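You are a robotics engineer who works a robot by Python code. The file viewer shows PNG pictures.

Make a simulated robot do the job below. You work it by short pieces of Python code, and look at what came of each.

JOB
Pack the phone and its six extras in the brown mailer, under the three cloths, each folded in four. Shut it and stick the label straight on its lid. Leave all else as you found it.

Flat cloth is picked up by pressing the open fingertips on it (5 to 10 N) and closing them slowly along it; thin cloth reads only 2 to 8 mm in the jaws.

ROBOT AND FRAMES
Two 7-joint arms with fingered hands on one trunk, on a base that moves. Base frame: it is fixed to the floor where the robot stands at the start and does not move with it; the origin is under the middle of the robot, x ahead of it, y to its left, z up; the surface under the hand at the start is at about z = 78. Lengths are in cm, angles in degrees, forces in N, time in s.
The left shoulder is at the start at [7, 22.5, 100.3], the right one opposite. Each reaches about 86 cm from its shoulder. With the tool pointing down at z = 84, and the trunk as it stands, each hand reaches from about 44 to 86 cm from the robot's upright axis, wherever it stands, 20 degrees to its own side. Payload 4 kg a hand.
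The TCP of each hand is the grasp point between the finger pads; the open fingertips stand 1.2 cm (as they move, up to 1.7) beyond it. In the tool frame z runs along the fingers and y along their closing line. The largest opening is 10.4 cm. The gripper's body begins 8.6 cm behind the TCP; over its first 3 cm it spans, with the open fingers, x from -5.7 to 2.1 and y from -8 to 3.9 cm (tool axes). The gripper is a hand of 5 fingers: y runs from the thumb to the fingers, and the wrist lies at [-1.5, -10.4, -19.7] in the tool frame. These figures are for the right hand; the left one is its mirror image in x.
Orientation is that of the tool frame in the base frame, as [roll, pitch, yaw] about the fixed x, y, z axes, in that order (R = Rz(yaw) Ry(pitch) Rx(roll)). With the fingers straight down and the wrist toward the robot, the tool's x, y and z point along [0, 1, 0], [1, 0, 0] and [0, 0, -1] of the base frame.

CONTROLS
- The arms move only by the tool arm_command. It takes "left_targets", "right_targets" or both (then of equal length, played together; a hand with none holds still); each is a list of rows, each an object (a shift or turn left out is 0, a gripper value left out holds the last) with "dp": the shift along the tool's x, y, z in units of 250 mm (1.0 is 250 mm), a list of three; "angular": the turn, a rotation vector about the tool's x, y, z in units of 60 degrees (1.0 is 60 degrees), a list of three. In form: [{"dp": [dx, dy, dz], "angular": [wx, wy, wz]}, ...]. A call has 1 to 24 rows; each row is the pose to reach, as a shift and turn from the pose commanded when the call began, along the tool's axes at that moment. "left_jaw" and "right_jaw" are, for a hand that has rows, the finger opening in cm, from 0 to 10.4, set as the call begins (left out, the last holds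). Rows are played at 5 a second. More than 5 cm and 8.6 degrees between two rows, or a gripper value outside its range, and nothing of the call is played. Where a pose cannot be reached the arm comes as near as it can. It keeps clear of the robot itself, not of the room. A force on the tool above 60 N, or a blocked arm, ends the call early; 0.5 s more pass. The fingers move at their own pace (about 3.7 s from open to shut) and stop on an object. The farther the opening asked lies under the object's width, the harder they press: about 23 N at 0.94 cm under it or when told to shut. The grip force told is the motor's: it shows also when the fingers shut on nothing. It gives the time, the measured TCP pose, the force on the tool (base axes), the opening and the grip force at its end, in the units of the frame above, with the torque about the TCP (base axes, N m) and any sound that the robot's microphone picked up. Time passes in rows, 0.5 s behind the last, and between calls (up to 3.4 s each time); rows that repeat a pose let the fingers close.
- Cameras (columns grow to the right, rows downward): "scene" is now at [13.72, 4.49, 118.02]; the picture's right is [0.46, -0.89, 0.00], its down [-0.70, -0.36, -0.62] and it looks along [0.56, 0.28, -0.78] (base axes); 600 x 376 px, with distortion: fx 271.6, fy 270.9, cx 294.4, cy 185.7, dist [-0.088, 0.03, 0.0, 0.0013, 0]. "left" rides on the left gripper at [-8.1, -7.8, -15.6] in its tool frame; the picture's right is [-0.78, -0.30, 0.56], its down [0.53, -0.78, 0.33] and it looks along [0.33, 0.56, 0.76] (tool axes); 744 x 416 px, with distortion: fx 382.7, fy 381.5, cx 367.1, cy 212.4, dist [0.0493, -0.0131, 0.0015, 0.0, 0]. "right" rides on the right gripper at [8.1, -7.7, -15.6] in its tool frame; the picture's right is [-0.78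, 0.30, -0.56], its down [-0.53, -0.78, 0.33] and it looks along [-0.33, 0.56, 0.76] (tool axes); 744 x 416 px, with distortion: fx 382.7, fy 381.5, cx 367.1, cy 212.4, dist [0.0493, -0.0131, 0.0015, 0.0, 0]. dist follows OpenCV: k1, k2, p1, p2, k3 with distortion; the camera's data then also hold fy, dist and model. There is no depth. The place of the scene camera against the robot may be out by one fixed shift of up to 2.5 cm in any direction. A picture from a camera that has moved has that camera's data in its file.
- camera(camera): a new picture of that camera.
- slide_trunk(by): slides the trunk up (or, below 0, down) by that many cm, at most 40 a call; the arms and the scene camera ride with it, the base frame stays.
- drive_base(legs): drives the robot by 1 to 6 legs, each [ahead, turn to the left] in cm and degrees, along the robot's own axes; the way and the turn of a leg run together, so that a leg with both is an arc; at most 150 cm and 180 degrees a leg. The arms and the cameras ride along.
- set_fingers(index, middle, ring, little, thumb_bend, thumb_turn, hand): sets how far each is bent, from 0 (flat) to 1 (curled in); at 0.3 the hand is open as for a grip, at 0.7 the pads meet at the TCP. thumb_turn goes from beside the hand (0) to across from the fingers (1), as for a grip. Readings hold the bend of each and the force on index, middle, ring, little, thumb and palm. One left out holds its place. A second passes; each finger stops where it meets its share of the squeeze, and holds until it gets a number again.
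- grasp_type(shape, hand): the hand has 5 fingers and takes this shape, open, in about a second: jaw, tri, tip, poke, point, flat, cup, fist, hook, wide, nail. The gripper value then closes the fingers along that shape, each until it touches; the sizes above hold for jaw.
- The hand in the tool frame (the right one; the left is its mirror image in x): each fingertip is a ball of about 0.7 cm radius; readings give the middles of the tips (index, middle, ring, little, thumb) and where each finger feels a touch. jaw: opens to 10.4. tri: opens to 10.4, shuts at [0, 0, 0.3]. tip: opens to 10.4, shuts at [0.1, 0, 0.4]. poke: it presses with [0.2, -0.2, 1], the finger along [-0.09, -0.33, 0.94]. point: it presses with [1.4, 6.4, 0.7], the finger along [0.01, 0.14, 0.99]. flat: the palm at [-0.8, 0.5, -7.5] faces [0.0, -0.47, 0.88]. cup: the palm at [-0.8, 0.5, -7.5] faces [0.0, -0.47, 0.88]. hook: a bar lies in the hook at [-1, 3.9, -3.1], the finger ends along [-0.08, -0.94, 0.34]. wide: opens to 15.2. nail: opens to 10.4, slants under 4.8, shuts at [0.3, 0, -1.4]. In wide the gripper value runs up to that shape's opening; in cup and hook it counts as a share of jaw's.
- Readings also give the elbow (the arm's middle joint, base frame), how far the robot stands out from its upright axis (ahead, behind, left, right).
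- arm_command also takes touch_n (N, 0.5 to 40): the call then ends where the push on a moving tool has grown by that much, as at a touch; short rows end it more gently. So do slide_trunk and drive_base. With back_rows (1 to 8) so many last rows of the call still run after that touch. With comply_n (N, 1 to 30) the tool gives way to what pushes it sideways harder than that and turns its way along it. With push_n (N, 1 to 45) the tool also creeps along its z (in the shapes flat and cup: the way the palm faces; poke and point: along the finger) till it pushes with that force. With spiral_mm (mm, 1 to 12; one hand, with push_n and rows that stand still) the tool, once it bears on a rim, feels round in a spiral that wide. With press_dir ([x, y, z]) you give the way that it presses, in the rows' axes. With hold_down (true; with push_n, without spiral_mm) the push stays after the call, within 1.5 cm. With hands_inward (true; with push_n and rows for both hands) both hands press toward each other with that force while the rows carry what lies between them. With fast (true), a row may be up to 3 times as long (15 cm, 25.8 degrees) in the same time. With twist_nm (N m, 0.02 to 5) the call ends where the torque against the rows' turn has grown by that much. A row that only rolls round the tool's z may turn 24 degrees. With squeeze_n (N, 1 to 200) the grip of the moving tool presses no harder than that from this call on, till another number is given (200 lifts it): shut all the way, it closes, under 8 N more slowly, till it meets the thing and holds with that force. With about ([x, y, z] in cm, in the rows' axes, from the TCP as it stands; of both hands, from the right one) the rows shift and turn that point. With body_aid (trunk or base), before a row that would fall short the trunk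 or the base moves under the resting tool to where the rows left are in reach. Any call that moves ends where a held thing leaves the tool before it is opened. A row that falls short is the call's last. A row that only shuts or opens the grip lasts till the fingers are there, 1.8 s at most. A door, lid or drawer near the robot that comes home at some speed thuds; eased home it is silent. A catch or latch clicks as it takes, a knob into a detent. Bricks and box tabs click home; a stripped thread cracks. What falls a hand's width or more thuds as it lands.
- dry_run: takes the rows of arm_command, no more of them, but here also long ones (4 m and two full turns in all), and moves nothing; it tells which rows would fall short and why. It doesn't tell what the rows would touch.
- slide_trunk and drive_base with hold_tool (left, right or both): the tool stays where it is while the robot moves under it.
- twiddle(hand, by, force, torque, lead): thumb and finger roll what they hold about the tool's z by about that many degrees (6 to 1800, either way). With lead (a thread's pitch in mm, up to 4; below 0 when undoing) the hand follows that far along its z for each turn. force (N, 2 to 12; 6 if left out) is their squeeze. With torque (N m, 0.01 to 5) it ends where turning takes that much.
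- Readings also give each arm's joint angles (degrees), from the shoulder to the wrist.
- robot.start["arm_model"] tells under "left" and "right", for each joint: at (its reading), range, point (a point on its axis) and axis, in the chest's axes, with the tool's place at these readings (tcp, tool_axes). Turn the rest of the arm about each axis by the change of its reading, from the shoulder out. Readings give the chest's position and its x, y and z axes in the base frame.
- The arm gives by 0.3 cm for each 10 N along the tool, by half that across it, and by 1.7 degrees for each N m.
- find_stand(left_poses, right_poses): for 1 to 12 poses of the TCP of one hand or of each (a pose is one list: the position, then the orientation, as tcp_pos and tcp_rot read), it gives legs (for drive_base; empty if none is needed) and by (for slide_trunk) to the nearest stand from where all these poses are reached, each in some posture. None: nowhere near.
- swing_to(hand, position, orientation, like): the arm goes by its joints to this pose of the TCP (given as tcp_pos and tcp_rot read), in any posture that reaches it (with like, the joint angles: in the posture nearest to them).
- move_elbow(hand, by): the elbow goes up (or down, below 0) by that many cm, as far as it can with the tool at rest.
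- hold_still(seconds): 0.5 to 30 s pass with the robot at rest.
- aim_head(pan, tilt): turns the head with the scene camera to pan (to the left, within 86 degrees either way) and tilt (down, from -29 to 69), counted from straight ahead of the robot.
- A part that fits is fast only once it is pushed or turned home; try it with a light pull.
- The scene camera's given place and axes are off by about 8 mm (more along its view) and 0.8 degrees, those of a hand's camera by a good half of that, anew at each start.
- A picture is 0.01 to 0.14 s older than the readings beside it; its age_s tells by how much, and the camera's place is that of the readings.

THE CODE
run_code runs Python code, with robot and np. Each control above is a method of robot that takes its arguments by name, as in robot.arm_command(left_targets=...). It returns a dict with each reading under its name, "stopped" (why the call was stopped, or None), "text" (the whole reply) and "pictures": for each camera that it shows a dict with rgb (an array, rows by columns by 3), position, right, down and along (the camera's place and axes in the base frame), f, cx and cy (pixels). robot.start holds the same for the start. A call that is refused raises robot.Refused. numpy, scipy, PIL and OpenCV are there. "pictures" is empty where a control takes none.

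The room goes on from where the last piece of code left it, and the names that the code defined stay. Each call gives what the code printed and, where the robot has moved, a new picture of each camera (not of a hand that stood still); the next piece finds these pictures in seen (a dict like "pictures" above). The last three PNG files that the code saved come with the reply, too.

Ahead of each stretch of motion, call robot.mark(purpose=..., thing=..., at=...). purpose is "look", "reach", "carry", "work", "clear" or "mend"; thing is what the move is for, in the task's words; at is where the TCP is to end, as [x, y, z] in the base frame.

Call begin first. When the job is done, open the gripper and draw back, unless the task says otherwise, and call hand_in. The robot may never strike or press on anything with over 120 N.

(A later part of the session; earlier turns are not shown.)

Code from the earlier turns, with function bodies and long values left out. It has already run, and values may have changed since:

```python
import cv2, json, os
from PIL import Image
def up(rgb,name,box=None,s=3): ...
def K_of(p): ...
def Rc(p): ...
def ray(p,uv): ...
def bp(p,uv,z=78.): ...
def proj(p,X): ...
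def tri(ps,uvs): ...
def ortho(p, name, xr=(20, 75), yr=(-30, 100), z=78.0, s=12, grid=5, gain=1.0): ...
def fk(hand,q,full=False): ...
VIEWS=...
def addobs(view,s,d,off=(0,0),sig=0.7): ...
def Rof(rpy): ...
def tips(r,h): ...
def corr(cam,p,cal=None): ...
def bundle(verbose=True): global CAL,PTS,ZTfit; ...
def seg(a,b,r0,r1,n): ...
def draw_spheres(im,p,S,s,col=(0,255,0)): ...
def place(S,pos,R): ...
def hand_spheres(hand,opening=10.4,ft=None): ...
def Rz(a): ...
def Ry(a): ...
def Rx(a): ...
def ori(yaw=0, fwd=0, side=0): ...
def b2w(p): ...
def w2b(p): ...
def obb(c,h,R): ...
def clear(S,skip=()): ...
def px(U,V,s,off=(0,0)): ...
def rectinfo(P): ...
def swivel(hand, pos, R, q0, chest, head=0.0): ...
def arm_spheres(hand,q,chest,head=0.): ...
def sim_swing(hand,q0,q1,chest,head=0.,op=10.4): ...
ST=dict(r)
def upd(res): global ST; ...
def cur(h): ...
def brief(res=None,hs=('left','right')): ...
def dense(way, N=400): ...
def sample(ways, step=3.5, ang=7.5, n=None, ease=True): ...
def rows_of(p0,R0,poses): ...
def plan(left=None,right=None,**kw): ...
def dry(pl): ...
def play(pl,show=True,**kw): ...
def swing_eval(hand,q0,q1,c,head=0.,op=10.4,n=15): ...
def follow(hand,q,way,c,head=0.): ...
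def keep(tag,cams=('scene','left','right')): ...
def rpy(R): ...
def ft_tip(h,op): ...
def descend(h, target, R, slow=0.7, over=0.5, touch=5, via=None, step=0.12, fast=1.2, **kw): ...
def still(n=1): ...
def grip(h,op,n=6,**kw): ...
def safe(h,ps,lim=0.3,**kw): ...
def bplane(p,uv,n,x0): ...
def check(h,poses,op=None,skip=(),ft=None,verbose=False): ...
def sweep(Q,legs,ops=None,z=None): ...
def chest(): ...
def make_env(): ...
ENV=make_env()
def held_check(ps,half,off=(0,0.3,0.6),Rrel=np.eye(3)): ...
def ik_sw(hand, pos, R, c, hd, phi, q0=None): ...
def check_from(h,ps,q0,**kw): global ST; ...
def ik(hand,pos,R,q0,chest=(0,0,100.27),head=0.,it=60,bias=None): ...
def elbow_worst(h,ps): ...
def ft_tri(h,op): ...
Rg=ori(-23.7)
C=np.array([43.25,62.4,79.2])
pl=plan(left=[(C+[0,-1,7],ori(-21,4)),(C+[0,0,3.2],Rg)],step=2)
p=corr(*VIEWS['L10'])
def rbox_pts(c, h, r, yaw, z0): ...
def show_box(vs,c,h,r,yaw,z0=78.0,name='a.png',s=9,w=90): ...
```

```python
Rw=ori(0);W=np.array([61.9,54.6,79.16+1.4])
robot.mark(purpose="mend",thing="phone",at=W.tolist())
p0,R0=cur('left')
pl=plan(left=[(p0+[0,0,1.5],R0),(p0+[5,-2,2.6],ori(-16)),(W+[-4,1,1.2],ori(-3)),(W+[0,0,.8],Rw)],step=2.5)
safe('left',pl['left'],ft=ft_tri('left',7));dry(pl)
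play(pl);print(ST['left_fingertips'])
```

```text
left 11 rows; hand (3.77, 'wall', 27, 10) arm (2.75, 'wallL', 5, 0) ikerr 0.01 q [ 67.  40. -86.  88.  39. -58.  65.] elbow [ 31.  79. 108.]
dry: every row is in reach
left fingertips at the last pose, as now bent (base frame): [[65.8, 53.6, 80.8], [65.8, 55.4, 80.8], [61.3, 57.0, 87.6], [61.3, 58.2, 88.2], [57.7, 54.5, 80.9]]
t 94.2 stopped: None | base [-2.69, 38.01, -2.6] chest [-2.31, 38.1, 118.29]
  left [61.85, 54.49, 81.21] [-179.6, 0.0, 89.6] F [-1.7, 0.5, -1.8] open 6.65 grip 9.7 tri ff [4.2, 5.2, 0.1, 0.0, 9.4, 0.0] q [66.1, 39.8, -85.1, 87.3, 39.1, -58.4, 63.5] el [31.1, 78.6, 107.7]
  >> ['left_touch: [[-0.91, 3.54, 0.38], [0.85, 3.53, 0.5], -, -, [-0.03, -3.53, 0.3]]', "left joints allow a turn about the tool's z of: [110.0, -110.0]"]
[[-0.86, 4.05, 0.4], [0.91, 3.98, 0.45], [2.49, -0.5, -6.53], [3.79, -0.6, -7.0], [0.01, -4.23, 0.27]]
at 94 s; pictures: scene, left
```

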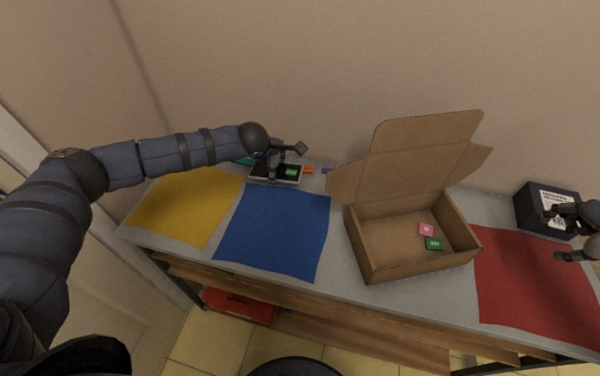

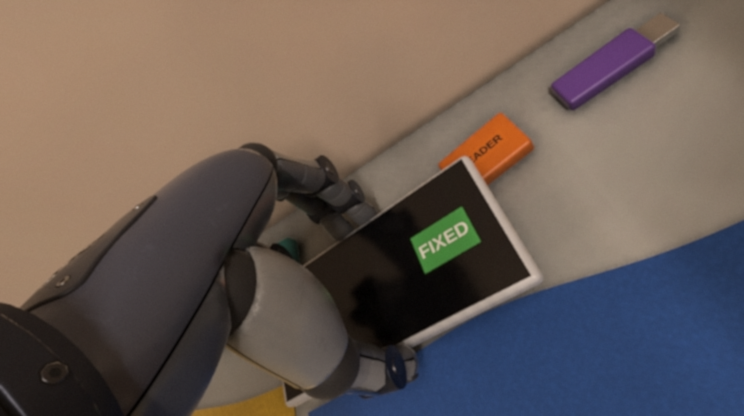

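```python
keep('12',('left',))
descend('left',W+[0,0,-.05],Rw,slow=0.5,over=0.25,step=.15)
zrest=cur('left')[0][2]
grip('left',7.7,n=2)
p0,R0=cur('left')
play({'left':[(np.r_[W[:2],zrest-z],Rw) for z in (.35,.7)]},show=False)
grip('left',0,n=5,squeeze_n=14);print(ST['left_fingertips'])
```

```text
t 95.9 stopped: stopped in row 6 (left hand): the force on the tool changed by as much as was asked; the commanded pose now lies on the row's line, as far along as the tool got | base [-2.69, 38.01, -2.6] chest [-2.34, 38.09, 118.29]
  left [61.92, 54.62, 80.77] [179.9, -0.1, 90.1] F [-0.3, -0.1, 0.0] open 6.62 grip 10.3 tri ff [4.5, 5.3, 0.1, 0.0, 9.6, 0.0] q [65.4, 39.7, -85.0, 87.1, 37.7, -58.1, 64.4] el [31.1, 78.5, 107.3]
  >> ['left_touch: [[-0.88, 3.46, 0.42], [0.85, 3.45, 0.37], -, -, [0.05, -3.64, 0.29]]', "left joints allow a turn about the tool's z of: [110.0, -110.0]", "stopped in row 6 (left hand): the force on the tool changed by as much as was asked; the commanded pose now lies on the row's line, as far along as the tool got"]
t 97.4 stopped: None | base [-2.69, 38.01, -2.6] chest [-2.33, 38.09, 118.29]
  left [61.92, 54.6, 80.75] [179.9, -0.1, 90.0] F [-0.4, -0.4, -0.2] open 7.73 grip 0.0 tri ff [0.0, 0.0, 0.0, 0.1, 0.0, 0.1] q [65.4, 39.6, -85.0, 87.0, 37.7, -58.1, 64.4] el [31.1, 78.5, 107.3]
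  >> ['left_mean force: [-0.33, -0.27, -0.03]', 'right_mean force: [0.84, 0.06, -0.37]', "left joints allow a turn about the tool's z of: [110.0, -110.0]"]
t 100.1 stopped: None | base [-2.69, 38.01, -2.6] chest [-2.33, 38.09, 118.29]
  left [61.82, 54.6, 80.05] [179.9, -0.1, 90.0] F [-0.1, 0.1, 0.7] open 6.6 grip 14.1 tri ff [6.5, 6.7, 0.0, 0.0, 13.4, 0.0] q [64.7, 39.4, -85.1, 86.6, 37.0, -57.5, 64.7] el [31.0, 78.4, 107.0]
  >> ['left_mean force: [0.09, 0.02, 0.72]', 'left_touch: [[-0.9, 3.5, 0.41], [0.9, 3.54, 0.4], -, -, [-0.02, -3.6, 0.34]]', 'right_mean force: [0.86, 0.06, -0.41]', "left joints allow a turn about the tool's z of: [110.0, -110.0]"]
[[-0.87, 4.03, 0.34], [0.97, 3.97, 0.41], [2.51, -0.52, -6.56], [3.71, -0.59, -7.04], [0.06, -4.02, 0.39]]
at 100 s; pictures: scene, left
```

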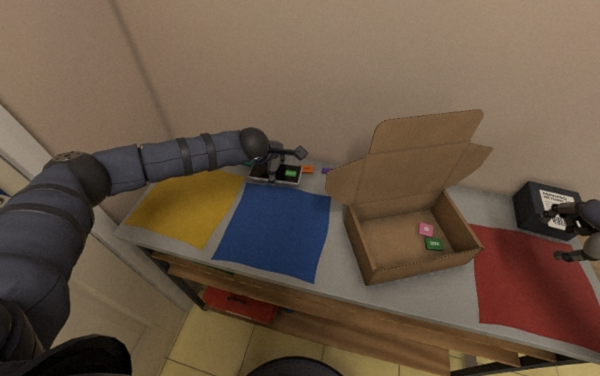

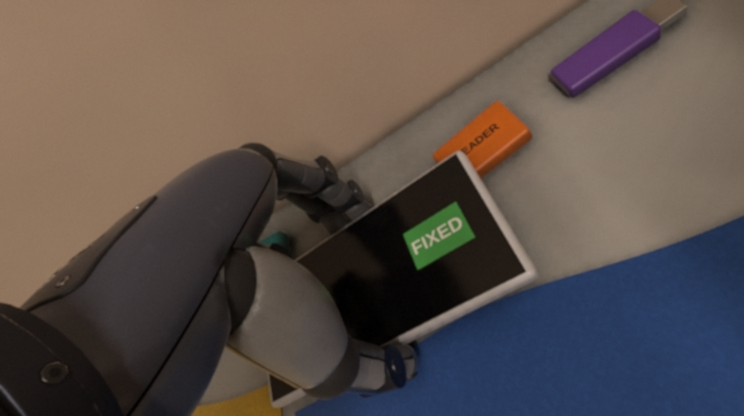

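```python
keep('13',('left',))
Rp=ori(20.4);T=b2w([0.7,3.0,79.75])
robot.mark(purpose="carry",thing="phone",at=T.tolist())
p0,R0=cur('left')
pl=plan(left=[(p0+[-.5,0,2],R0),([50,53,86],ori(-8,3)),([41,45,90.5],ori(-10,8)),([39.8,35,91],ori(0,10)),([43,26,90.3],ori(15,8)),(T+[0,0,8],ori(20.4,4)),(T+[0,0,1.2],Rp)],step=3.3)
safe('left',pl['left'],ft=ft_tri('left',6.6));assert held_check(pl['left'],(7.0,3.2),off=(0,0,.2))>0.3;elbow_worst('left',pl['left'])
print(clear(place(hand_spheres('left',ft=ft_tri('left',7.9)),T,Rp),('table',)))
d=dry(pl);assert 'every row is in reach' in d['text']
play(pl)
```

```text
left 20 rows; hand (1.31, 'back', 27, 19) arm (4.3, 'wingL5', 17, 2) ikerr 0.01 q [ 64. -10. -94.  77.  30. -99. 111.] elbow [ 34.  51. 104.]
held (1.1, 'sideL', 24, 17)
worst elbow (3.85, 'handle', 7, 5, np.float64(33.0))
(1.03, 'back', 27)
dry: every row is in reach
left fingertips at the last pose, as now bent (base frame): [[49.8, 23.2, 80.7], [49.2, 24.9, 80.7], [44.4, 24.8, 87.6], [43.9, 25.9, 88.1], [41.9, 21.2, 80.8]]
t 104.6 stopped: None | base [-2.69, 38.01, -2.6] chest [-2.32, 38.08, 118.28]
  left [45.71, 22.61, 80.97] [180.0, 0.4, 110.7] F [0.2, 0.3, -1.3] open 6.6 grip 14.1 tri ff [6.6, 6.7, 0.1, 0.0, 13.3, 0.0] q [62.1, -9.5, -91.4, 77.1, 27.5, -99.9, 109.0] el [33.8, 51.4, 103.2]
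  >> ['left_touch: [[-0.93, 3.59, 0.44], [0.88, 3.6, 0.36], -, -, [-0.02, -3.56, 0.29]]', "left joints allow a turn about the tool's z of: [100.0, -20.0]"]
at 105 s; pictures: scene, left
```

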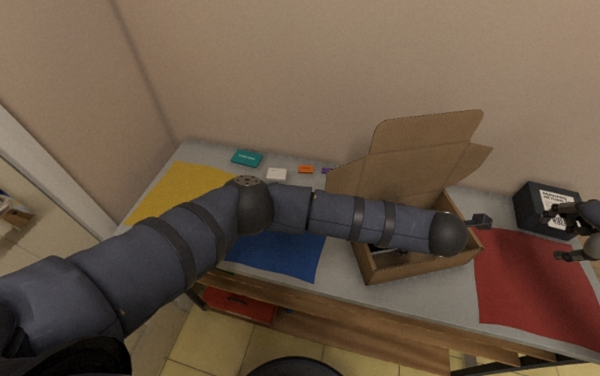

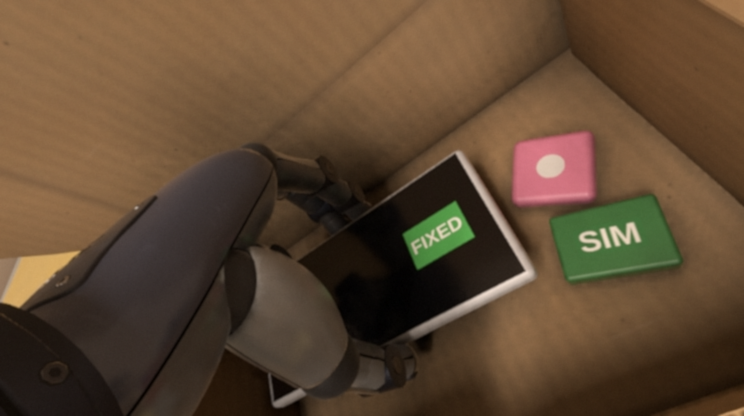

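```python
play({'left':[(T+[0,0,z],Rp) for z in (.5,.05,-.2,-.27)]})
robot.mark(purpose="clear",thing="phone",at=(T+[0,0,11]).tolist())
grip('left',7.7,n=3)
p=corr(*VIEWS['L13']);p2=corr(*VIEWS['L12'])
print('purple',rectinfo(bp(p2,[(549,86),(630,27),(656,45),(572,106)],78.8)),bp(p2,[(663,13),(681,26)],78.6))
print('orange far',bp(p2,[(499,113),(534,143)],78.8),bp(p,[(499,101),(532,131),(433,153)],78.8))
for nm,c_,yaw,op in (('teal',[67.35,65.2,79.2],-98.3,9.9),('orange',[65.95,46.55,79.2],-84,5.5),('purple',[66.3,39.6,79.2],-88.5,6.3),('white',[61.9,54.6,79.3],6.8,5.7),('white',[61.9,54.6,79.3],-83,6.7)):
    print(nm,[(s,)+clear(place(hand_spheres('left',ft=ft_tip('left',op)),c_,ori(yaw,0,s)),('table',))[:2] for s in (0,10,15,20,25,30)])
```

```text
t 105.8 stopped: None | base [-2.69, 38.01, -2.6] chest [-2.32, 38.07, 118.28]
  left [45.64, 22.65, 79.49] [179.9, -0.1, 110.1] F [0.8, -0.5, 0.0] open 6.6 grip 13.8 tri ff [6.6, 6.8, 0.0, 0.0, 13.4, 0.0] q [60.9, -9.7, -92.4, 75.5, 26.6, -98.4, 108.7] el [33.4, 51.3, 102.5]
  >> ['left_touch: [[-0.89, 3.55, 0.38], [0.86, 3.51, 0.37], -, -, [0.06, -3.64, 0.25]]', "left joints allow a turn about the tool's z of: [90.0, -20.0]"]
t 107.5 stopped: None | base [-2.69, 38.01, -2.6] chest [-2.33, 38.07, 118.28]
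  left [45.64, 22.65, 79.57] [179.9, -0.1, 110.2] F [0.0, -0.7, 0.3] open 7.8 grip 0.1 tri ff [0.1, 0.1, 0.1, 0.1, 0.0, 0.0] q [60.9, -9.7, -92.4, 75.5, 26.6, -98.4, 108.7] el [33.5, 51.3, 102.6]
  >> ['left_mean force: [0.24, -0.58, 0.31]', 'right_mean force: [0.82, 1.85, -0.48]', "left joints allow a turn about the tool's z of: [90.0, -20.0]"]
purple {'c': array([66.31, 40.01, 78.8 ]), 'la': np.float64(4.04), 'ya': np.float64(-87.3), 'lb': np.float64(1.7), 'yb': np.float64(2.9)} [[66.96 36.75 78.6 ]
 [65.82 36.77 78.6 ]]
orange far [[67.53 44.69 78.8 ]
 [64.75 44.27 78.8 ]] [[67.4  44.6  78.8 ]
 [64.76 44.27 78.8 ]
 [67.1  48.81 78.8 ]]
teal [(0, -1.06, 'wall'), (10, 0.73, 'wall'), (15, 1.36, 'wall'), (20, 1.86, 'wall'), (25, 2.38, 'wall'), (30, 2.91, 'wall')]
orange [(0, -1.37, 'wall'), (10, 0.03, 'wall'), (15, 0.74, 'wall'), (20, 1.23, 'wall'), (25, 1.74, 'wall'), (30, 2.26, 'wall')]
purple [(0, -2.15, 'wall'), (10, -0.73, 'wall'), (15, -0.05, 'wall'), (20, 0.45, 'wall'), (25, 0.96, 'wall'), (30, 1.49, 'wall')]
white [(0, 4.19, 'wall'), (10, 4.06, 'wall'), (15, 4.0, 'wall'), (20, 3.94, 'wall'), (25, 3.89, 'wall'), (30, 3.06, 'wingL5')]
white [(0, 3.3, 'wall'), (10, 4.7, 'wall'), (15, 5.41, 'wall'), (20, 5.9, 'wall'), (25, 6.4, 'wall'), (30, 6.92, 'wall')]
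at 108 s; pictures: scene, left
```

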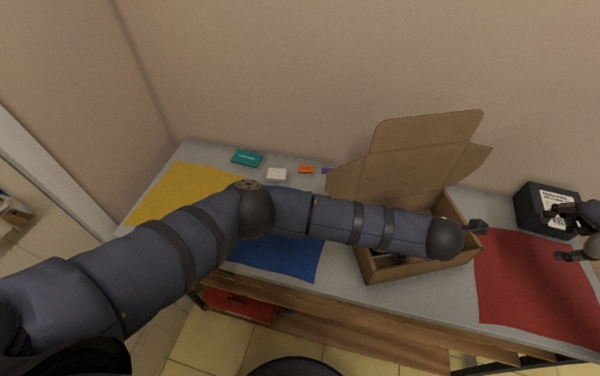

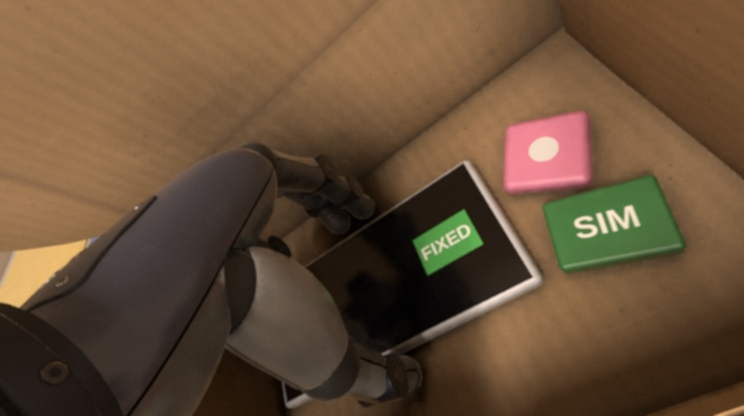

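```python
Rg=ori(-98.3,0,12);Tt=np.array([67.35,65.2,78.72])-Rg@[0,0,.3]
pl=plan(left=[(T+[0,0,3],Rp),(T+[-.3,0,8.5],ori(18,3)),([41,30,90.5],ori(0,6)),([40,44,90.5],ori(-30,6,4)),([50,59,89],ori(-68,3,10)),(Tt+[-2,0,5],Rg)],step=4,ang=8)
safe('left',pl['left'],ft=ft_tri('left',7.8));elbow_worst('left',pl['left']);d=dry(pl);assert 'every row is in reach' in d['text']
robot.mark(purpose="reach",thing="power bank",at=Tt.tolist())
play(pl)
upd(robot.grasp_type(shape='tip',hand='left'));print(ST['left_fingertips'])
```

```text
left 19 rows; hand (1.04, 'back', 27, 0) arm (3.93, 'wallL', 5, 12) ikerr 0.02 q [  78.   34.  -96.   35.  136.  -71. -112.] elbow [ 34.  76. 112.]
worst elbow (0.65, 'handle', 7, 12, np.float64(36.6))
dry: every row is in reach
left fingertips at the last pose, as now bent (base frame): [[63.8, 60.9, 83.4], [65.5, 60.6, 83.8], [66.6, 65.8, 90.1], [67.6, 65.7, 90.9], [66.0, 69.8, 83.7]]
t 111.9 stopped: None | base [-2.69, 38.01, -2.6] chest [-2.35, 38.11, 118.34]
  left [65.21, 65.21, 83.96] [179.8, -11.6, -8.3] F [-0.7, -0.7, 0.0] open 7.85 grip 0.0 tri ff [0.0, 0.0, 0.1, 0.0, 0.1, 0.0] q [76.7, 33.9, -93.5, 34.1, 133.2, -72.1, -111.1] el [34.3, 75.6, 111.6]
  >> ["left joints allow a turn about the tool's z of: [10.0, -60.0]"]
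[[0.02, 5.75, 0.37], [0.86, -0.46, -4.27], [2.49, -0.77, -5.55], [3.68, -0.84, -6.05], [-0.04, -5.85, 0.05]]
at 113 s; pictures: scene, left
```

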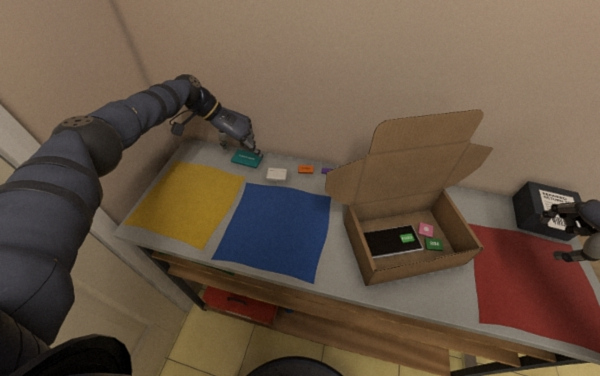

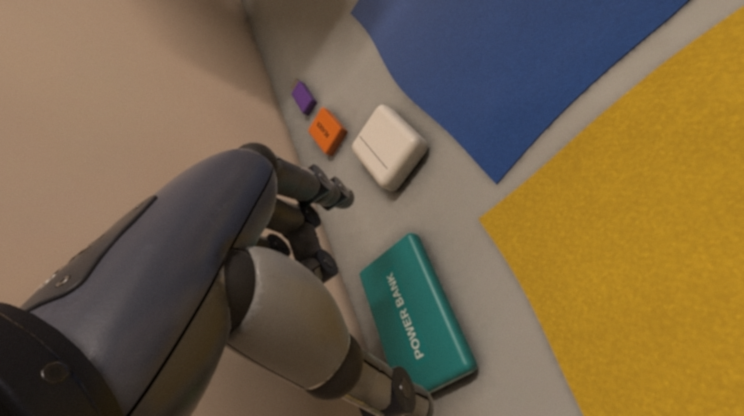

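```python
keep('14',('scene','left'))
p=corr(*VIEWS['L14']);print('teal',rectinfo(bp(p,[(360,273),(411,233),(474,367),(424,391)],79.1)),bp(p,(404,315),79.15))
print('white',rectinfo(bp(p,[(352,148),(383,104),(426,141),(389,186)],79.4)))
Rg=ori(-98.3,0,18);Tt=np.array([67.35,65.25,78.74])-Rg@[0,0,.28]
pl=plan(left=[(Tt+[-.3,0,2.2],Rg),(Tt+[0,0,.5],Rg)],step=1.5,ang=3);pl['left']+=[(Tt+[0,0,z],Rg) for z in (.25,.1,0)]
safe('left',pl['left'],ft=ft_tip('left',10));d=dry(pl);assert 'every row is in reach' in d['text']
play(pl,left_jaw=9.9,touch_n=8);print(tips(ST,'left')[[0,4]])
```

```text
teal {'c': array([66.63, 65.49, 79.1 ]), 'la': np.float64(4.31), 'ya': np.float64(171.2), 'lb': np.float64(8.57), 'yb': np.float64(-91.4)} [67.32 65.43 79.15]
white {'c': array([61.81, 54.86, 79.4 ]), 'la': np.float64(4.04), 'ya': np.float64(-177.5), 'lb': np.float64(5.77), 'yb': np.float64(-81.8)}
left 8 rows; hand (1.75, 'wall', 43, 4) arm (4.21, 'wall', 16, 4) ikerr 0.01 q [  71.   26.  -90.   19.  136.  -70. -125.] elbow [ 35.  72. 108.]
dry: every row is in reach
left fingertips at the last pose, as now bent (base frame): [[66.5, 59.5, 78.7], [66.7, 65.8, 83.8], [68.0, 65.9, 85.0], [69.0, 65.8, 86.0], [68.1, 71.2, 78.9]]
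t 117.9 stopped: None | base [-2.69, 38.01, -2.6] chest [-2.33, 38.08, 118.34]
  left [67.28, 65.28, 78.99] [179.9, -18.4, -8.2] F [1.1, -1.1, 1.6] open 9.7 grip 0.0 tip ff [0.1, 0.1, 0.0, 0.0, 0.0, 0.0] q [70.3, 27.3, -88.1, 20.5, 134.1, -69.2, -124.1] el [34.9, 72.1, 108.2]
  >> ["left joints allow a turn about the tool's z of: [0.0, -90.0]"]
[[66.6  59.74 78.77]
 [68.13 71.06 78.78]]
at 118 s; pictures: scene, left
```

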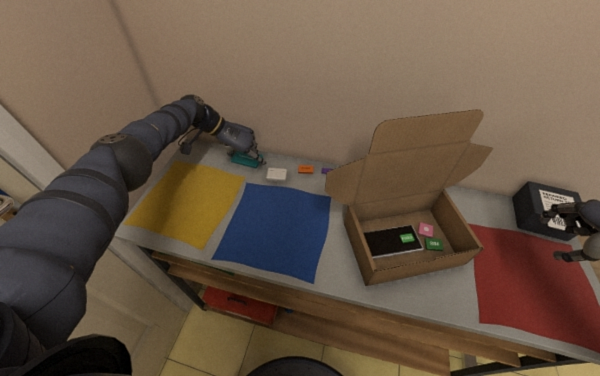

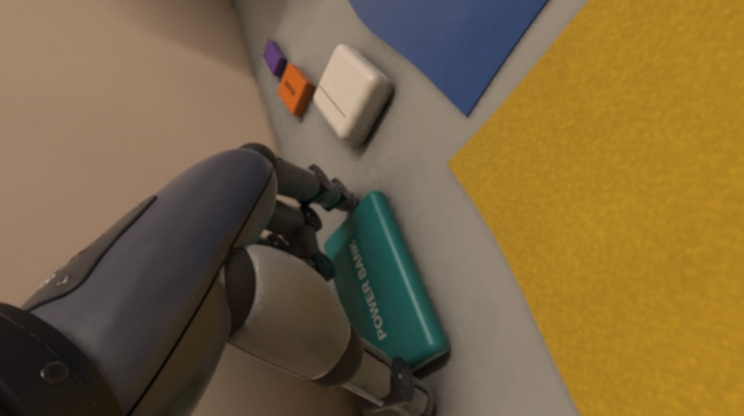

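```python
play({'left':[(Tt+[0,0,-.15],Rg)]*6},left_jaw=0,squeeze_n=11);print(tips(ST,'left')[[0,4]],ST['left_fingertips'])
A=robot.camera(camera='left')['pictures']['left']
Rp=ori(20.4-90,0,18);T=b2w([1.0,4.6,80.15])
robot.mark(purpose="carry",thing="power bank",at=T.tolist())
p0,R0=cur('left')
pl=plan(left=[(p0+[-.4,0,1.2],R0),([60,63,81.8],ori(-92,0,18)),([53,59,82],ori(-85,0,18))],step=2.2)
safe('left',pl['left'],ft=ft_tip('left',8.6));play(pl);print(ST['left_fingertips'])
up(A['rgb'],'a.png',s=1.5)
```

```text
t 119.5 stopped: None | base [-2.69, 38.01, -2.6] chest [-2.36, 38.07, 118.34]
  left [67.22, 65.22, 78.99] [179.9, -17.8, -8.3] F [0.6, -1.0, 2.5] open 8.76 grip 11.1 tip ff [12.3, 0.1, 0.0, 0.0, 11.2, 0.0] q [70.4, 26.0, -88.1, 18.1, 134.0, -70.5, -124.6] el [35.2, 71.4, 108.2]
  >> ['left_mean force: [0.25, -0.81, 2.05]', 'left_touch: [[-0.05, 4.64, 0.32], -, -, -, [-0.1, -4.64, -0.02]]', 'right_mean force: [1.36, 0.31, -0.92]', "left joints allow a turn about the tool's z of: [0.0, -90.0]"]
[[66.68 60.45 78.58]
 [68.01 70.29 78.69]] [[0.02, 4.8, 0.45], [0.86, -0.38, -5.51], [2.46, -0.72, -6.29], [3.6, -0.78, -6.74], [-0.04, -5.13, 0.29]]
left 9 rows; hand (2.06, 'wall', 43, 0) arm (4.49, 'wall', 16, 0) ikerr 0.02 q [  79.   59. -106.   96.  109.  -30.  -68.] elbow [ 25.  86. 114.]
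t 121.6 stopped: None | base [-2.69, 38.01, -2.6] chest [-2.32, 38.07, 118.21]
  left [53.03, 58.99, 81.87] [-180.0, -18.1, 5.0] F [1.7, 0.7, -1.5] open 8.76 grip 10.8 tip ff [10.7, 0.1, 0.0, 0.0, 10.7, 0.0] q [82.1, 58.4, -110.0, 95.8, 110.7, -27.9, -69.2] el [25.7, 86.4, 114.9]
  >> ['left_touch: [[0.01, 4.33, 0.21], -, -, -, [-0.07, -4.62, -0.18]]', "left joints allow a turn about the tool's z of: [170.0, -10.0]"]
[[0.02, 4.8, 0.45], [0.78, -0.29, -5.83], [2.5, -0.45, -6.65], [3.7, -0.5, -7.14], [-0.04, -5.13, 0.29]]
at 122 s; pictures: scene, left, a.png
```

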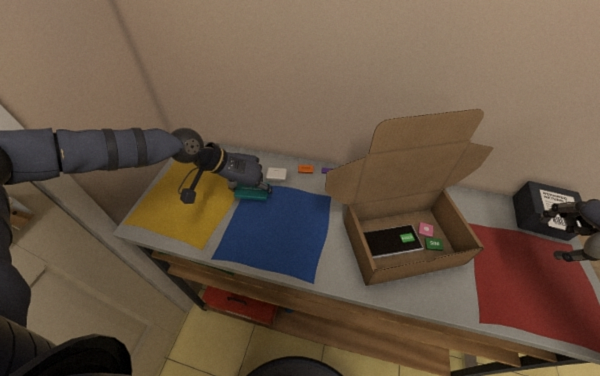

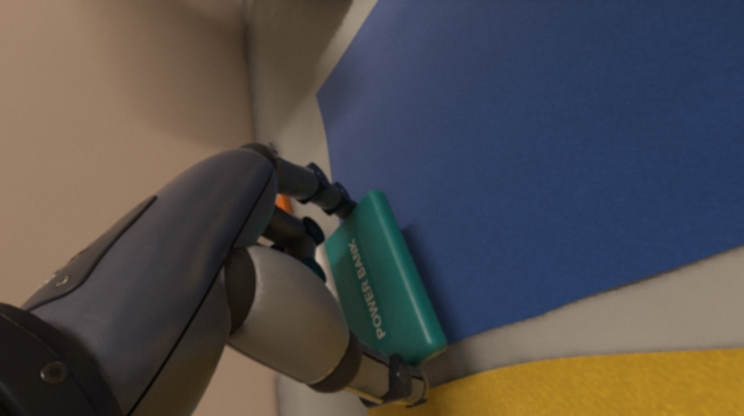

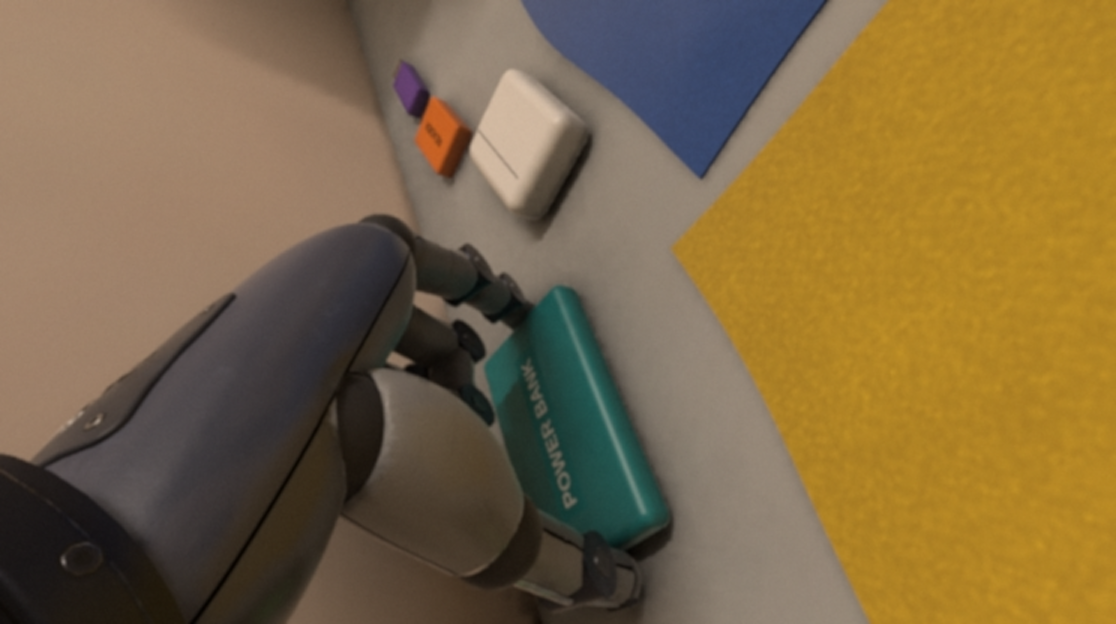

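```python
Rp=ori(20.4-90,0,18);T=b2w([1.0,4.4,80.25])
pl=plan(left=[([44,50,87],ori(-78,0,16)),([39.5,39,90.5],ori(-72,0,15)),([41.5,28,90.3],ori(-70,0,16)),(T+[-.3,0,7.5],Rp),(T+[0,0,1.0],Rp)],step=3.3)
pl['left']+=[(T+[0,0,z],Rp) for z in (.4,.1,0)]
safe('left',pl['left'],ft=ft_tip('left',8.8));assert held_check(pl['left'],(2.5,4),off=(0,0,.5))>0.3;elbow_worst('left',pl['left'])
print(clear(place(hand_spheres('left',ft=ft_tip('left',9.8)),T,Rp),('table',)))
d=dry(pl);assert 'every row is in reach' in d['text']
play(pl)
```

```text
left 20 rows; hand (1.35, 'sideL', 55, 14) arm (3.93, 'sideL', 16, 19) ikerr 0.02 q [  75.    9. -107.   95.   34.  -49.   38.] elbow [ 38.  62. 109.]
held (1.89, 'sideL', 0, 12)
worst elbow (1.62, 'handle', 7, 2, np.float64(38.6))
(0.89, 'sideL', 55)
dry: every row is in reach
left fingertips at the last pose, as now bent (base frame): [[47.2, 19.6, 79.8], [44.3, 24.0, 85.9], [45.5, 24.6, 87.2], [46.4, 25.0, 88.0], [43.7, 28.9, 79.9]]
t 125.8 stopped: None | base [-2.69, 38.01, -2.6] chest [-2.32, 38.06, 118.24]
  left [45.4, 24.07, 80.19] [-179.9, -18.1, 20.3] F [0.7, -0.2, 2.1] open 8.76 grip 11.3 tip ff [11.2, 0.1, 0.0, 0.0, 10.9, 0.0] q [74.5, 8.9, -106.4, 95.0, 34.2, -49.7, 37.2] el [37.5, 61.8, 108.9]
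  >> ['left_touch: [[-0.09, 4.52, 0.27], -, -, -, [-0.27, -4.6, -0.01]]', "left joints allow a turn about the tool's z of: [110.0, -100.0]"]
at 126 s; pictures: scene, left
```

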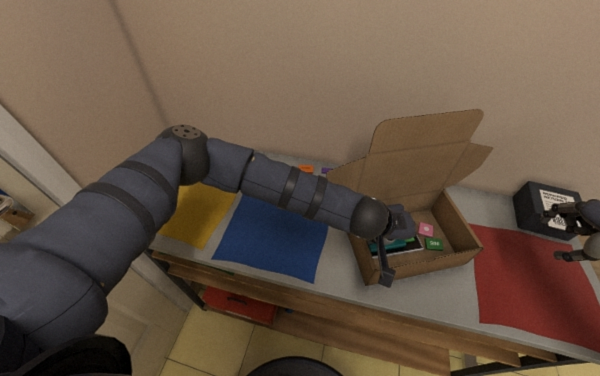

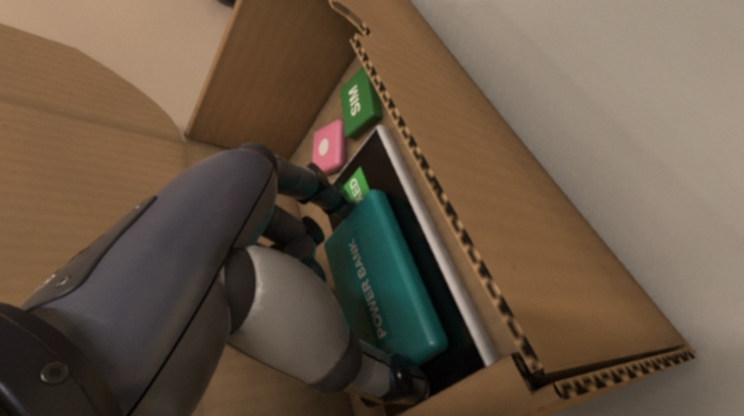

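```python
robot.mark(purpose="clear",thing="power bank",at=(T+[0,0,10]).tolist())
grip('left',9.8,n=2)
Rg=ori(-83,0,8);Tw=np.array([61.9,54.65,78.8])-Rg@[0,0,.33]
robot.mark(purpose="reach",thing="white earbud case",at=Tw.tolist())
pl=plan(left=[(T+[0,0,3],Rp),(T+[-.5,0,8],Rp),([41,29,90.3],ori(-70,0,16)),([39.5,40,90.5],ori(-73,0,14)),([46,51,88],ori(-78,0,12)),(Tw+[-2,0,4.5],Rg),(Tw+[0,0,2.4],Rg)],step=4)
safe('left',pl['left'][:5],ft=ft_tip('left',9.8));safe('left',pl['left'],ft=ft_tip('left',9));elbow_worst('left',pl['left']);d=dry(pl);assert 'every row is in reach' in d['text']
play(pl,left_jaw=7.0)
```

```text
t 127.3 stopped: None | base [-2.69, 38.01, -2.6] chest [-2.33, 38.07, 118.24]
  left [45.39, 24.09, 80.2] [-179.9, -18.1, 20.3] F [0.6, -0.6, 1.7] open 9.67 grip 0.2 tip ff [0.0, 0.0, 0.0, 0.0, 0.1, 0.0] q [74.5, 8.9, -106.4, 95.0, 34.2, -49.7, 37.2] el [37.5, 61.8, 108.9]
  >> ['left_mean force: [0.74, -0.5, 1.6]', 'right_mean force: [0.17, 0.74, -0.89]', "left joints allow a turn about the tool's z of: [110.0, -100.0]"]
left 5 rows; hand (0.85, 'sideL', 55, 1) arm (5.79, 'sideL', 16, 0) ikerr 0 q [  85.   24. -102.  121.   44.  -58.   38.] elbow [ 37.  70. 115.]
left 16 rows; hand (1.24, 'sideL', 55, 1) arm (5.79, 'sideL', 16, 0) ikerr 0.01 q [  79.   38. -103.   64.  126.  -45.  -76.] elbow [ 33.  78. 113.]
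worst elbow (2.68, 'handle', 7, 9, np.float64(34.6))
dry: every row is in reach
left fingertips at the last pose, as now bent (base frame): [[62.5, 49.1, 81.2], [62.0, 55.1, 86.3], [63.4, 55.6, 87.5], [64.4, 55.8, 88.2], [61.1, 60.3, 81.3]]
t 131.0 stopped: None | base [-2.69, 38.01, -2.6] chest [-2.36, 38.1, 118.48]
  left [61.76, 54.7, 81.43] [179.9, -7.9, 7.0] F [0.6, -1.2, 1.1] open 7.27 grip 0.0 tip ff [0.0, 0.1, 0.0, 0.0, 0.1, 0.0] q [76.4, 38.1, -98.6, 63.8, 123.0, -46.3, -75.3] el [33.0, 77.7, 111.8]
  >> ["left joints allow a turn about the tool's z of: [50.0, -20.0]"]
at 131 s; pictures: scene, left
```

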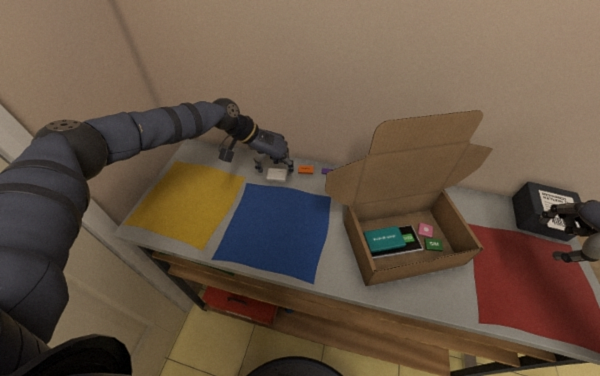

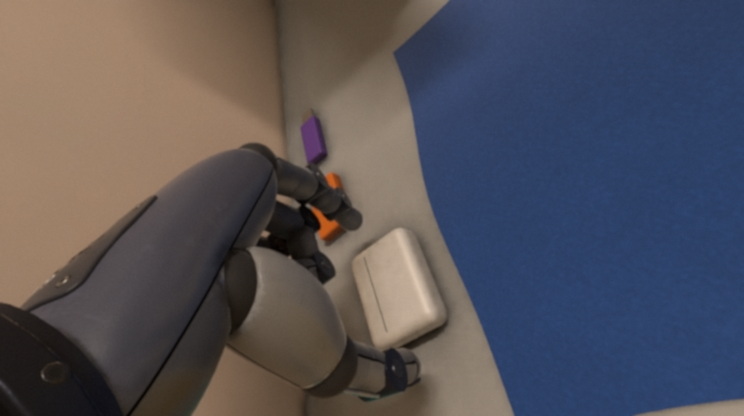

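```python
keep('15',('scene','left'))
print(rectinfo(bp(corr(*VIEWS['L15']),[(351,261),(404,228),(441,319),(379,350)],79.3)))
Tw=Tw+[-.05,.1,0]
play({'left':[(Tw+[0,0,z],Rg) for z in (1.6,.7,.2,0)]},touch_n=8,show=False)
r=grip('left',0,n=5,squeeze_n=9);assert 4.8<r['left_opening']<5.9
Rp=ori(20.4-90,0,8);T=b2w([1.3,-4.3,Tw[2]+1.3])
robot.mark(purpose="carry",thing="white earbud case",at=T.tolist())
p0,R0=cur('left')
pl=plan(left=[(p0+[-.4,0,2],R0),([48,52,86.5],ori(-78,0,9)),([40,40,90.5],ori(-72,0,10)),([42.5,26,90.3],ori(-70,0,9)),(T+[-.3,0.5,7],Rp),(T+[0,0,1.0],Rp)],step=4)
pl['left']+=[(T+[0,0,z],Rp) for z in (.4,.1,0)]
safe('left',pl['left'],ft=ft_tip('left',5.6));assert held_check(pl['left'],(2.2,2.7),off=(0,0,.8))>0.3;elbow_worst('left',pl['left'])
print(clear(place(hand_spheres('left',ft=ft_tip('left',6.6)),T,Rp),('table',)))
d=dry(pl);assert 'every row is in reach' in d['text']
play(pl)
```

```text
{'c': array([61.79, 54.54, 79.3 ]), 'la': np.float64(4.21), 'ya': np.float64(-177.3), 'lb': np.float64(5.46), 'yb': np.float64(-83.6)}
t 134.8 stopped: None | base [-2.69, 38.01, -2.6] chest [-2.32, 38.09, 118.48]
  left [61.87, 54.73, 79.13] [179.9, -7.9, 7.0] F [-0.2, -0.2, 2.2] open 5.23 grip 8.9 tip ff [8.5, 0.1, 0.0, 0.0, 8.5, 0.0] q [73.4, 36.6, -97.3, 60.8, 123.0, -45.7, -77.9] el [33.1, 77.0, 110.3]
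  >> ['left_mean force: [0.01, -0.22, 2.13]', 'left_touch: [[0.01, 2.67, 0.42], -, -, -, [0.0, -3.24, 0.25]]', 'right_mean force: [0.8, 0.13, -0.71]', "left joints allow a turn about the tool's z of: [50.0, -20.0]"]
left 21 rows; hand (1.89, 'sideR', 19, 17) arm (3.09, 'lid', 11, 15) ikerr 0.02 q [  77.   -5. -108.   70.   61.  -37.   22.] elbow [ 37.  54. 111.]
held (2.43, 'sideL', 0, 11)
worst elbow (2.97, 'handle', 7, 5, np.float64(36.6))
(1.68, 'sideR', 19)
dry: every row is in reach
left fingertips at the last pose, as now bent (base frame): [[49.9, 13.1, 79.9], [48.6, 16.3, 86.1], [50.0, 17.1, 87.1], [51.0, 17.5, 87.7], [47.5, 19.5, 80.0]]
t 139.3 stopped: None | base [-2.69, 38.01, -2.6] chest [-2.34, 38.08, 118.35]
  left [48.69, 16.01, 80.31] [-179.7, -8.0, 20.2] F [0.9, 0.5, 2.6] open 5.23 grip 8.8 tip ff [8.8, 0.0, 0.0, 0.0, 8.6, 0.0] q [67.7, -3.4, -93.4, 69.6, 53.6, -45.9, 13.3] el [35.9, 54.8, 105.8]
  >> ['left_touch: [[0.09, 2.69, 0.41], -, -, -, [-0.07, -3.22, 0.26]]', "left joints allow a turn about the tool's z of: [50.0, -60.0]"]
at 139 s; pictures: scene, left
```

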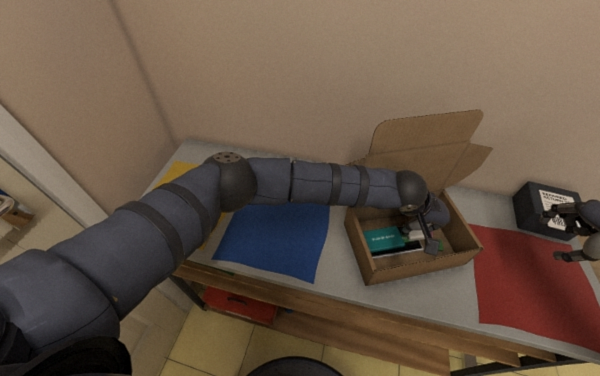

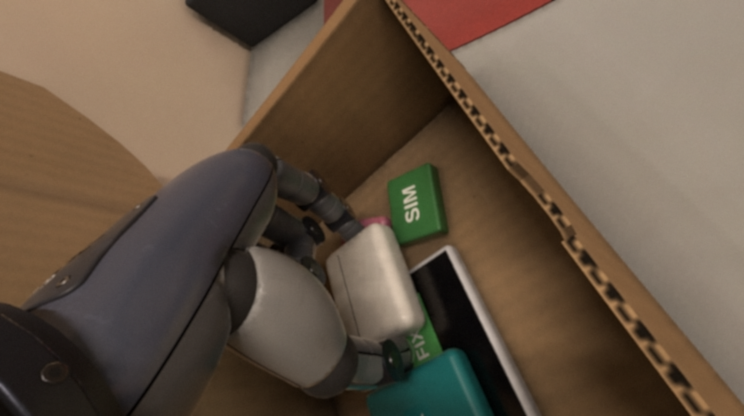

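```python
robot.mark(purpose="clear",thing="white earbud case",at=(T+[0,0,10]).tolist())
grip('left',6.1,n=2)
Rg=ori(-84,0,16);To=np.array([66.0,46.7,78.7])-Rg@[0,0,.35]
robot.mark(purpose="reach",thing="orange card reader",at=To.tolist())
pl=plan(left=[(T+[0,0,3],Rp),(T+[-1,1,8],Rp),([41.5,27,90.3],ori(-70,0,10)),([39.8,39,90.5],ori(-73,0,12)),([46,48.5,88],ori(-78,0,14)),([57,48,84.5],ori(-83,0,16)),(To+[-.3,0,1.8],Rg)],step=4)
safe('left',pl['left'],ft=ft_tip('left',6));elbow_worst('left',pl['left']);d=dry(pl);assert 'every row is in reach' in d['text']
play(pl,left_jaw=5.4)
keep('16',('left',))
```

```text
t 140.8 stopped: None | base [-2.69, 38.01, -2.6] chest [-2.34, 38.08, 118.35]
  left [48.67, 16.03, 80.27] [-179.7, -8.0, 20.2] F [0.6, 0.7, 2.0] open 6.0 grip 0.1 tip ff [0.5, 0.1, 0.0, 0.0, 0.1, 0.0] q [67.7, -3.4, -93.5, 69.7, 53.6, -45.9, 13.4] el [35.9, 54.8, 105.8]
  >> ['left_mean force: [0.65, 0.59, 2.16]', 'left_touch: [[-0.19, 3.8, 1.26], -, -, -, -]', 'right_mean force: [2.48, 0.48, -1.23]', "left joints allow a turn about the tool's z of: [50.0, -60.0]"]
left 18 rows; hand (1.19, 'wall', 43, 17) arm (3.31, 'wingL2', 10, 0) ikerr 0.01 q [ 71.  27. -89.  58. 108. -42. -70.] elbow [ 35.  72. 109.]
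worst elbow (3.57, 'handle', 7, 11, np.float64(36.6))
dry: every row is in reach
left fingertips at the last pose, as now bent (base frame): [[66.1, 43.3, 80.5], [64.7, 46.8, 86.8], [66.1, 47.2, 87.9], [67.1, 47.5, 88.6], [65.3, 50.7, 80.6]]
t 144.9 stopped: None | base [-2.69, 38.01, -2.6] chest [-2.35, 38.1, 118.26]
  left [65.51, 46.73, 80.86] [179.9, -16.0, 6.1] F [-0.9, -1.4, -0.2] open 5.28 grip 0.0 tip ff [0.0, 0.0, 0.1, 0.0, 0.1, 0.0] q [70.2, 27.8, -86.8, 59.0, 105.0, -42.8, -68.7] el [34.8, 72.4, 108.2]
  >> ["left joints allow a turn about the tool's z of: [40.0, -20.0]"]
at 145 s; pictures: scene, left
```

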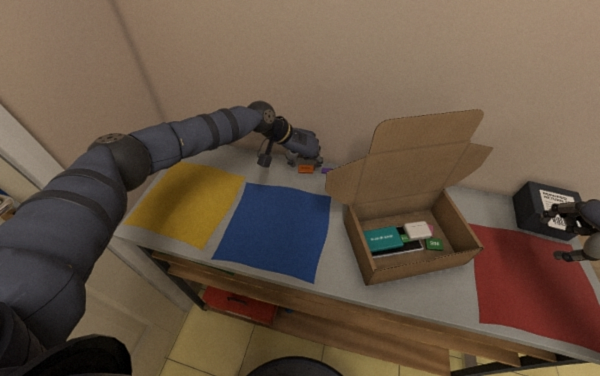

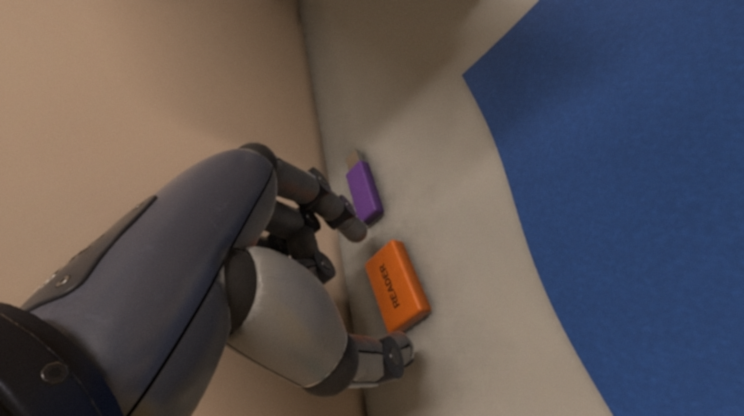

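```python
p=corr(*VIEWS['L16']);print('orange',bp(p,(390,286),78.8),rectinfo(bp(p,[(365,264),(393,240),(424,311),(388,334)],78.75)))
print('purple',rectinfo(bp(p,[(346,175),(360,161),(377,211),(360,222)],78.75)))
play({'left':[(To+[0,0,z],Rg) for z in (1.0,.4,.1,0)]},touch_n=8,show=False);print(tips(ST,'left')[[0,4]])
r=grip('left',0,n=6,squeeze_n=7);print(tips(ST,'left')[[0,4]])
```

```text
orange [48.35 15.99 78.8 ] {'c': array([48.3 , 15.96, 78.75]), 'la': np.float64(2.39), 'ya': np.float64(-157.3), 'lb': np.float64(4.19), 'yb': np.float64(-69.4)}
purple {'c': array([50.24,  9.86, 78.75]), 'la': np.float64(1.38), 'ya': np.float64(-162.0), 'lb': np.float64(3.83), 'yb': np.float64(-72.9)}
[[66.4  43.25 78.75]
 [65.65 50.11 78.8 ]]
t 148.6 stopped: None | base [-2.68, 38.01, -2.6] chest [-2.35, 38.09, 118.26]
  left [65.93, 46.66, 79.12] [179.8, -16.1, 6.3] F [0.3, -0.5, 2.9] open 4.03 grip 3.5 tip ff [5.3, 0.0, 0.1, 0.0, 4.1, 0.1] q [68.3, 25.8, -85.6, 55.1, 105.5, -42.5, -71.9] el [34.8, 71.4, 107.1]
  >> ['left_mean force: [0.05, -0.65, 3.4]', 'left_touch: [[-0.15, 2.25, 0.57], -, -, -, [0.05, -2.39, 0.34]]', 'right_mean force: [1.14, 0.45, -0.71]', "left joints allow a turn about the tool's z of: [30.0, -20.0]"]
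[[66.32 44.1  78.73]
 [65.6  49.67 78.86]]
at 149 s; pictures: scene, left
```

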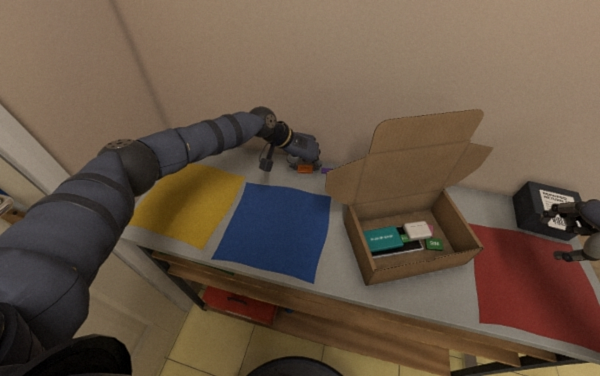

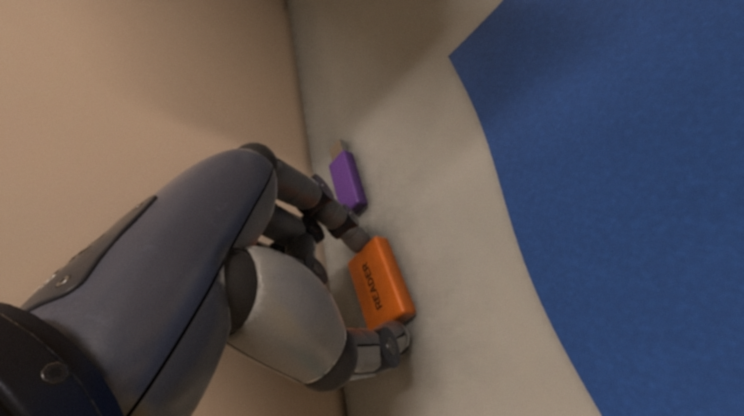

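```python
keep('16',('left',))
p=corr(*VIEWS['L16']);print('purple',rectinfo(bp(p,[(329,165),(343,151),(361,201),(343,212)],78.75)))
print('phone',w2b(bp(corr(*VIEWS['S15']),[(423,246),(372,257)],79.1)))
Rp=ori(20.4-90,0,0);T=b2w([-4.45,-1.2,79.85])
robot.mark(purpose="carry",thing="orange card reader",at=T.tolist())
p0,R0=cur('left')
pl=plan(left=[(p0+[-.4,0,1.5],R0),([57,48.5,83],ori(-82,0,14)),([46,49,87],ori(-78,0,10)),([39.5,39,90.5],ori(-73,0,6)),([40.5,24,90],ori(-70,0,2)),(T+[0,0,7],Rp),(T+[0,0,1.0],Rp)],step=4)
pl['left']+=[(T+[0,0,z],Rp) for z in (.4,.1,0)]
safe('left',pl['left'],ft=ft_tip('left',4.2));elbow_worst('left',pl['left'])
print(clear(place(hand_spheres('left',ft=ft_tip('left',5.2)),T,Rp),('table',)))
d=dry(pl);assert 'every row is in reach' in d['text']
play(pl)
```

```text
purple {'c': array([66.17, 39.86, 78.75]), 'la': np.float64(1.61), 'ya': np.float64(174.1), 'lb': np.float64(3.91), 'yb': np.float64(-85.0)}
phone [[-2.18 -4.5  79.1 ]
 [-2.51  8.62 79.1 ]]
left 21 rows; hand (1.34, 'front', 17, 19) arm (4.68, 'wingL5', 10, 20) ikerr 0.01 q [ 68.   1. -97.  82.  55. -45.  24.] elbow [ 36.  57. 106.]
worst elbow (3.45, 'handle', 7, 6, np.float64(35.8))
(1.34, 'front', 17)
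dry: every row is in reach
left fingertips at the last pose, as now bent (base frame): [[43.1, 14.6, 79.2], [42.8, 17.5, 85.2], [44.4, 18.3, 86.0], [45.4, 18.9, 86.5], [41.2, 19.8, 79.3]]
t 153.3 stopped: None | base [-2.69, 38.01, -2.6] chest [-2.33, 38.08, 118.31]
  left [42.16, 16.95, 79.67] [-179.9, -0.2, 20.1] F [1.7, 0.3, 1.5] open 4.06 grip 6.3 tip ff [4.7, 0.0, 0.0, 0.0, 5.0, 0.1] q [67.8, 1.2, -97.1, 81.5, 54.7, -45.0, 23.4] el [36.2, 57.4, 105.6]
  >> ['left_touch: [[0.0, 2.01, 0.43], -, -, -, [0.02, -2.37, 0.32]]', "left joints allow a turn about the tool's z of: [70.0, -80.0]"]
at 153 s; pictures: scene, left
```

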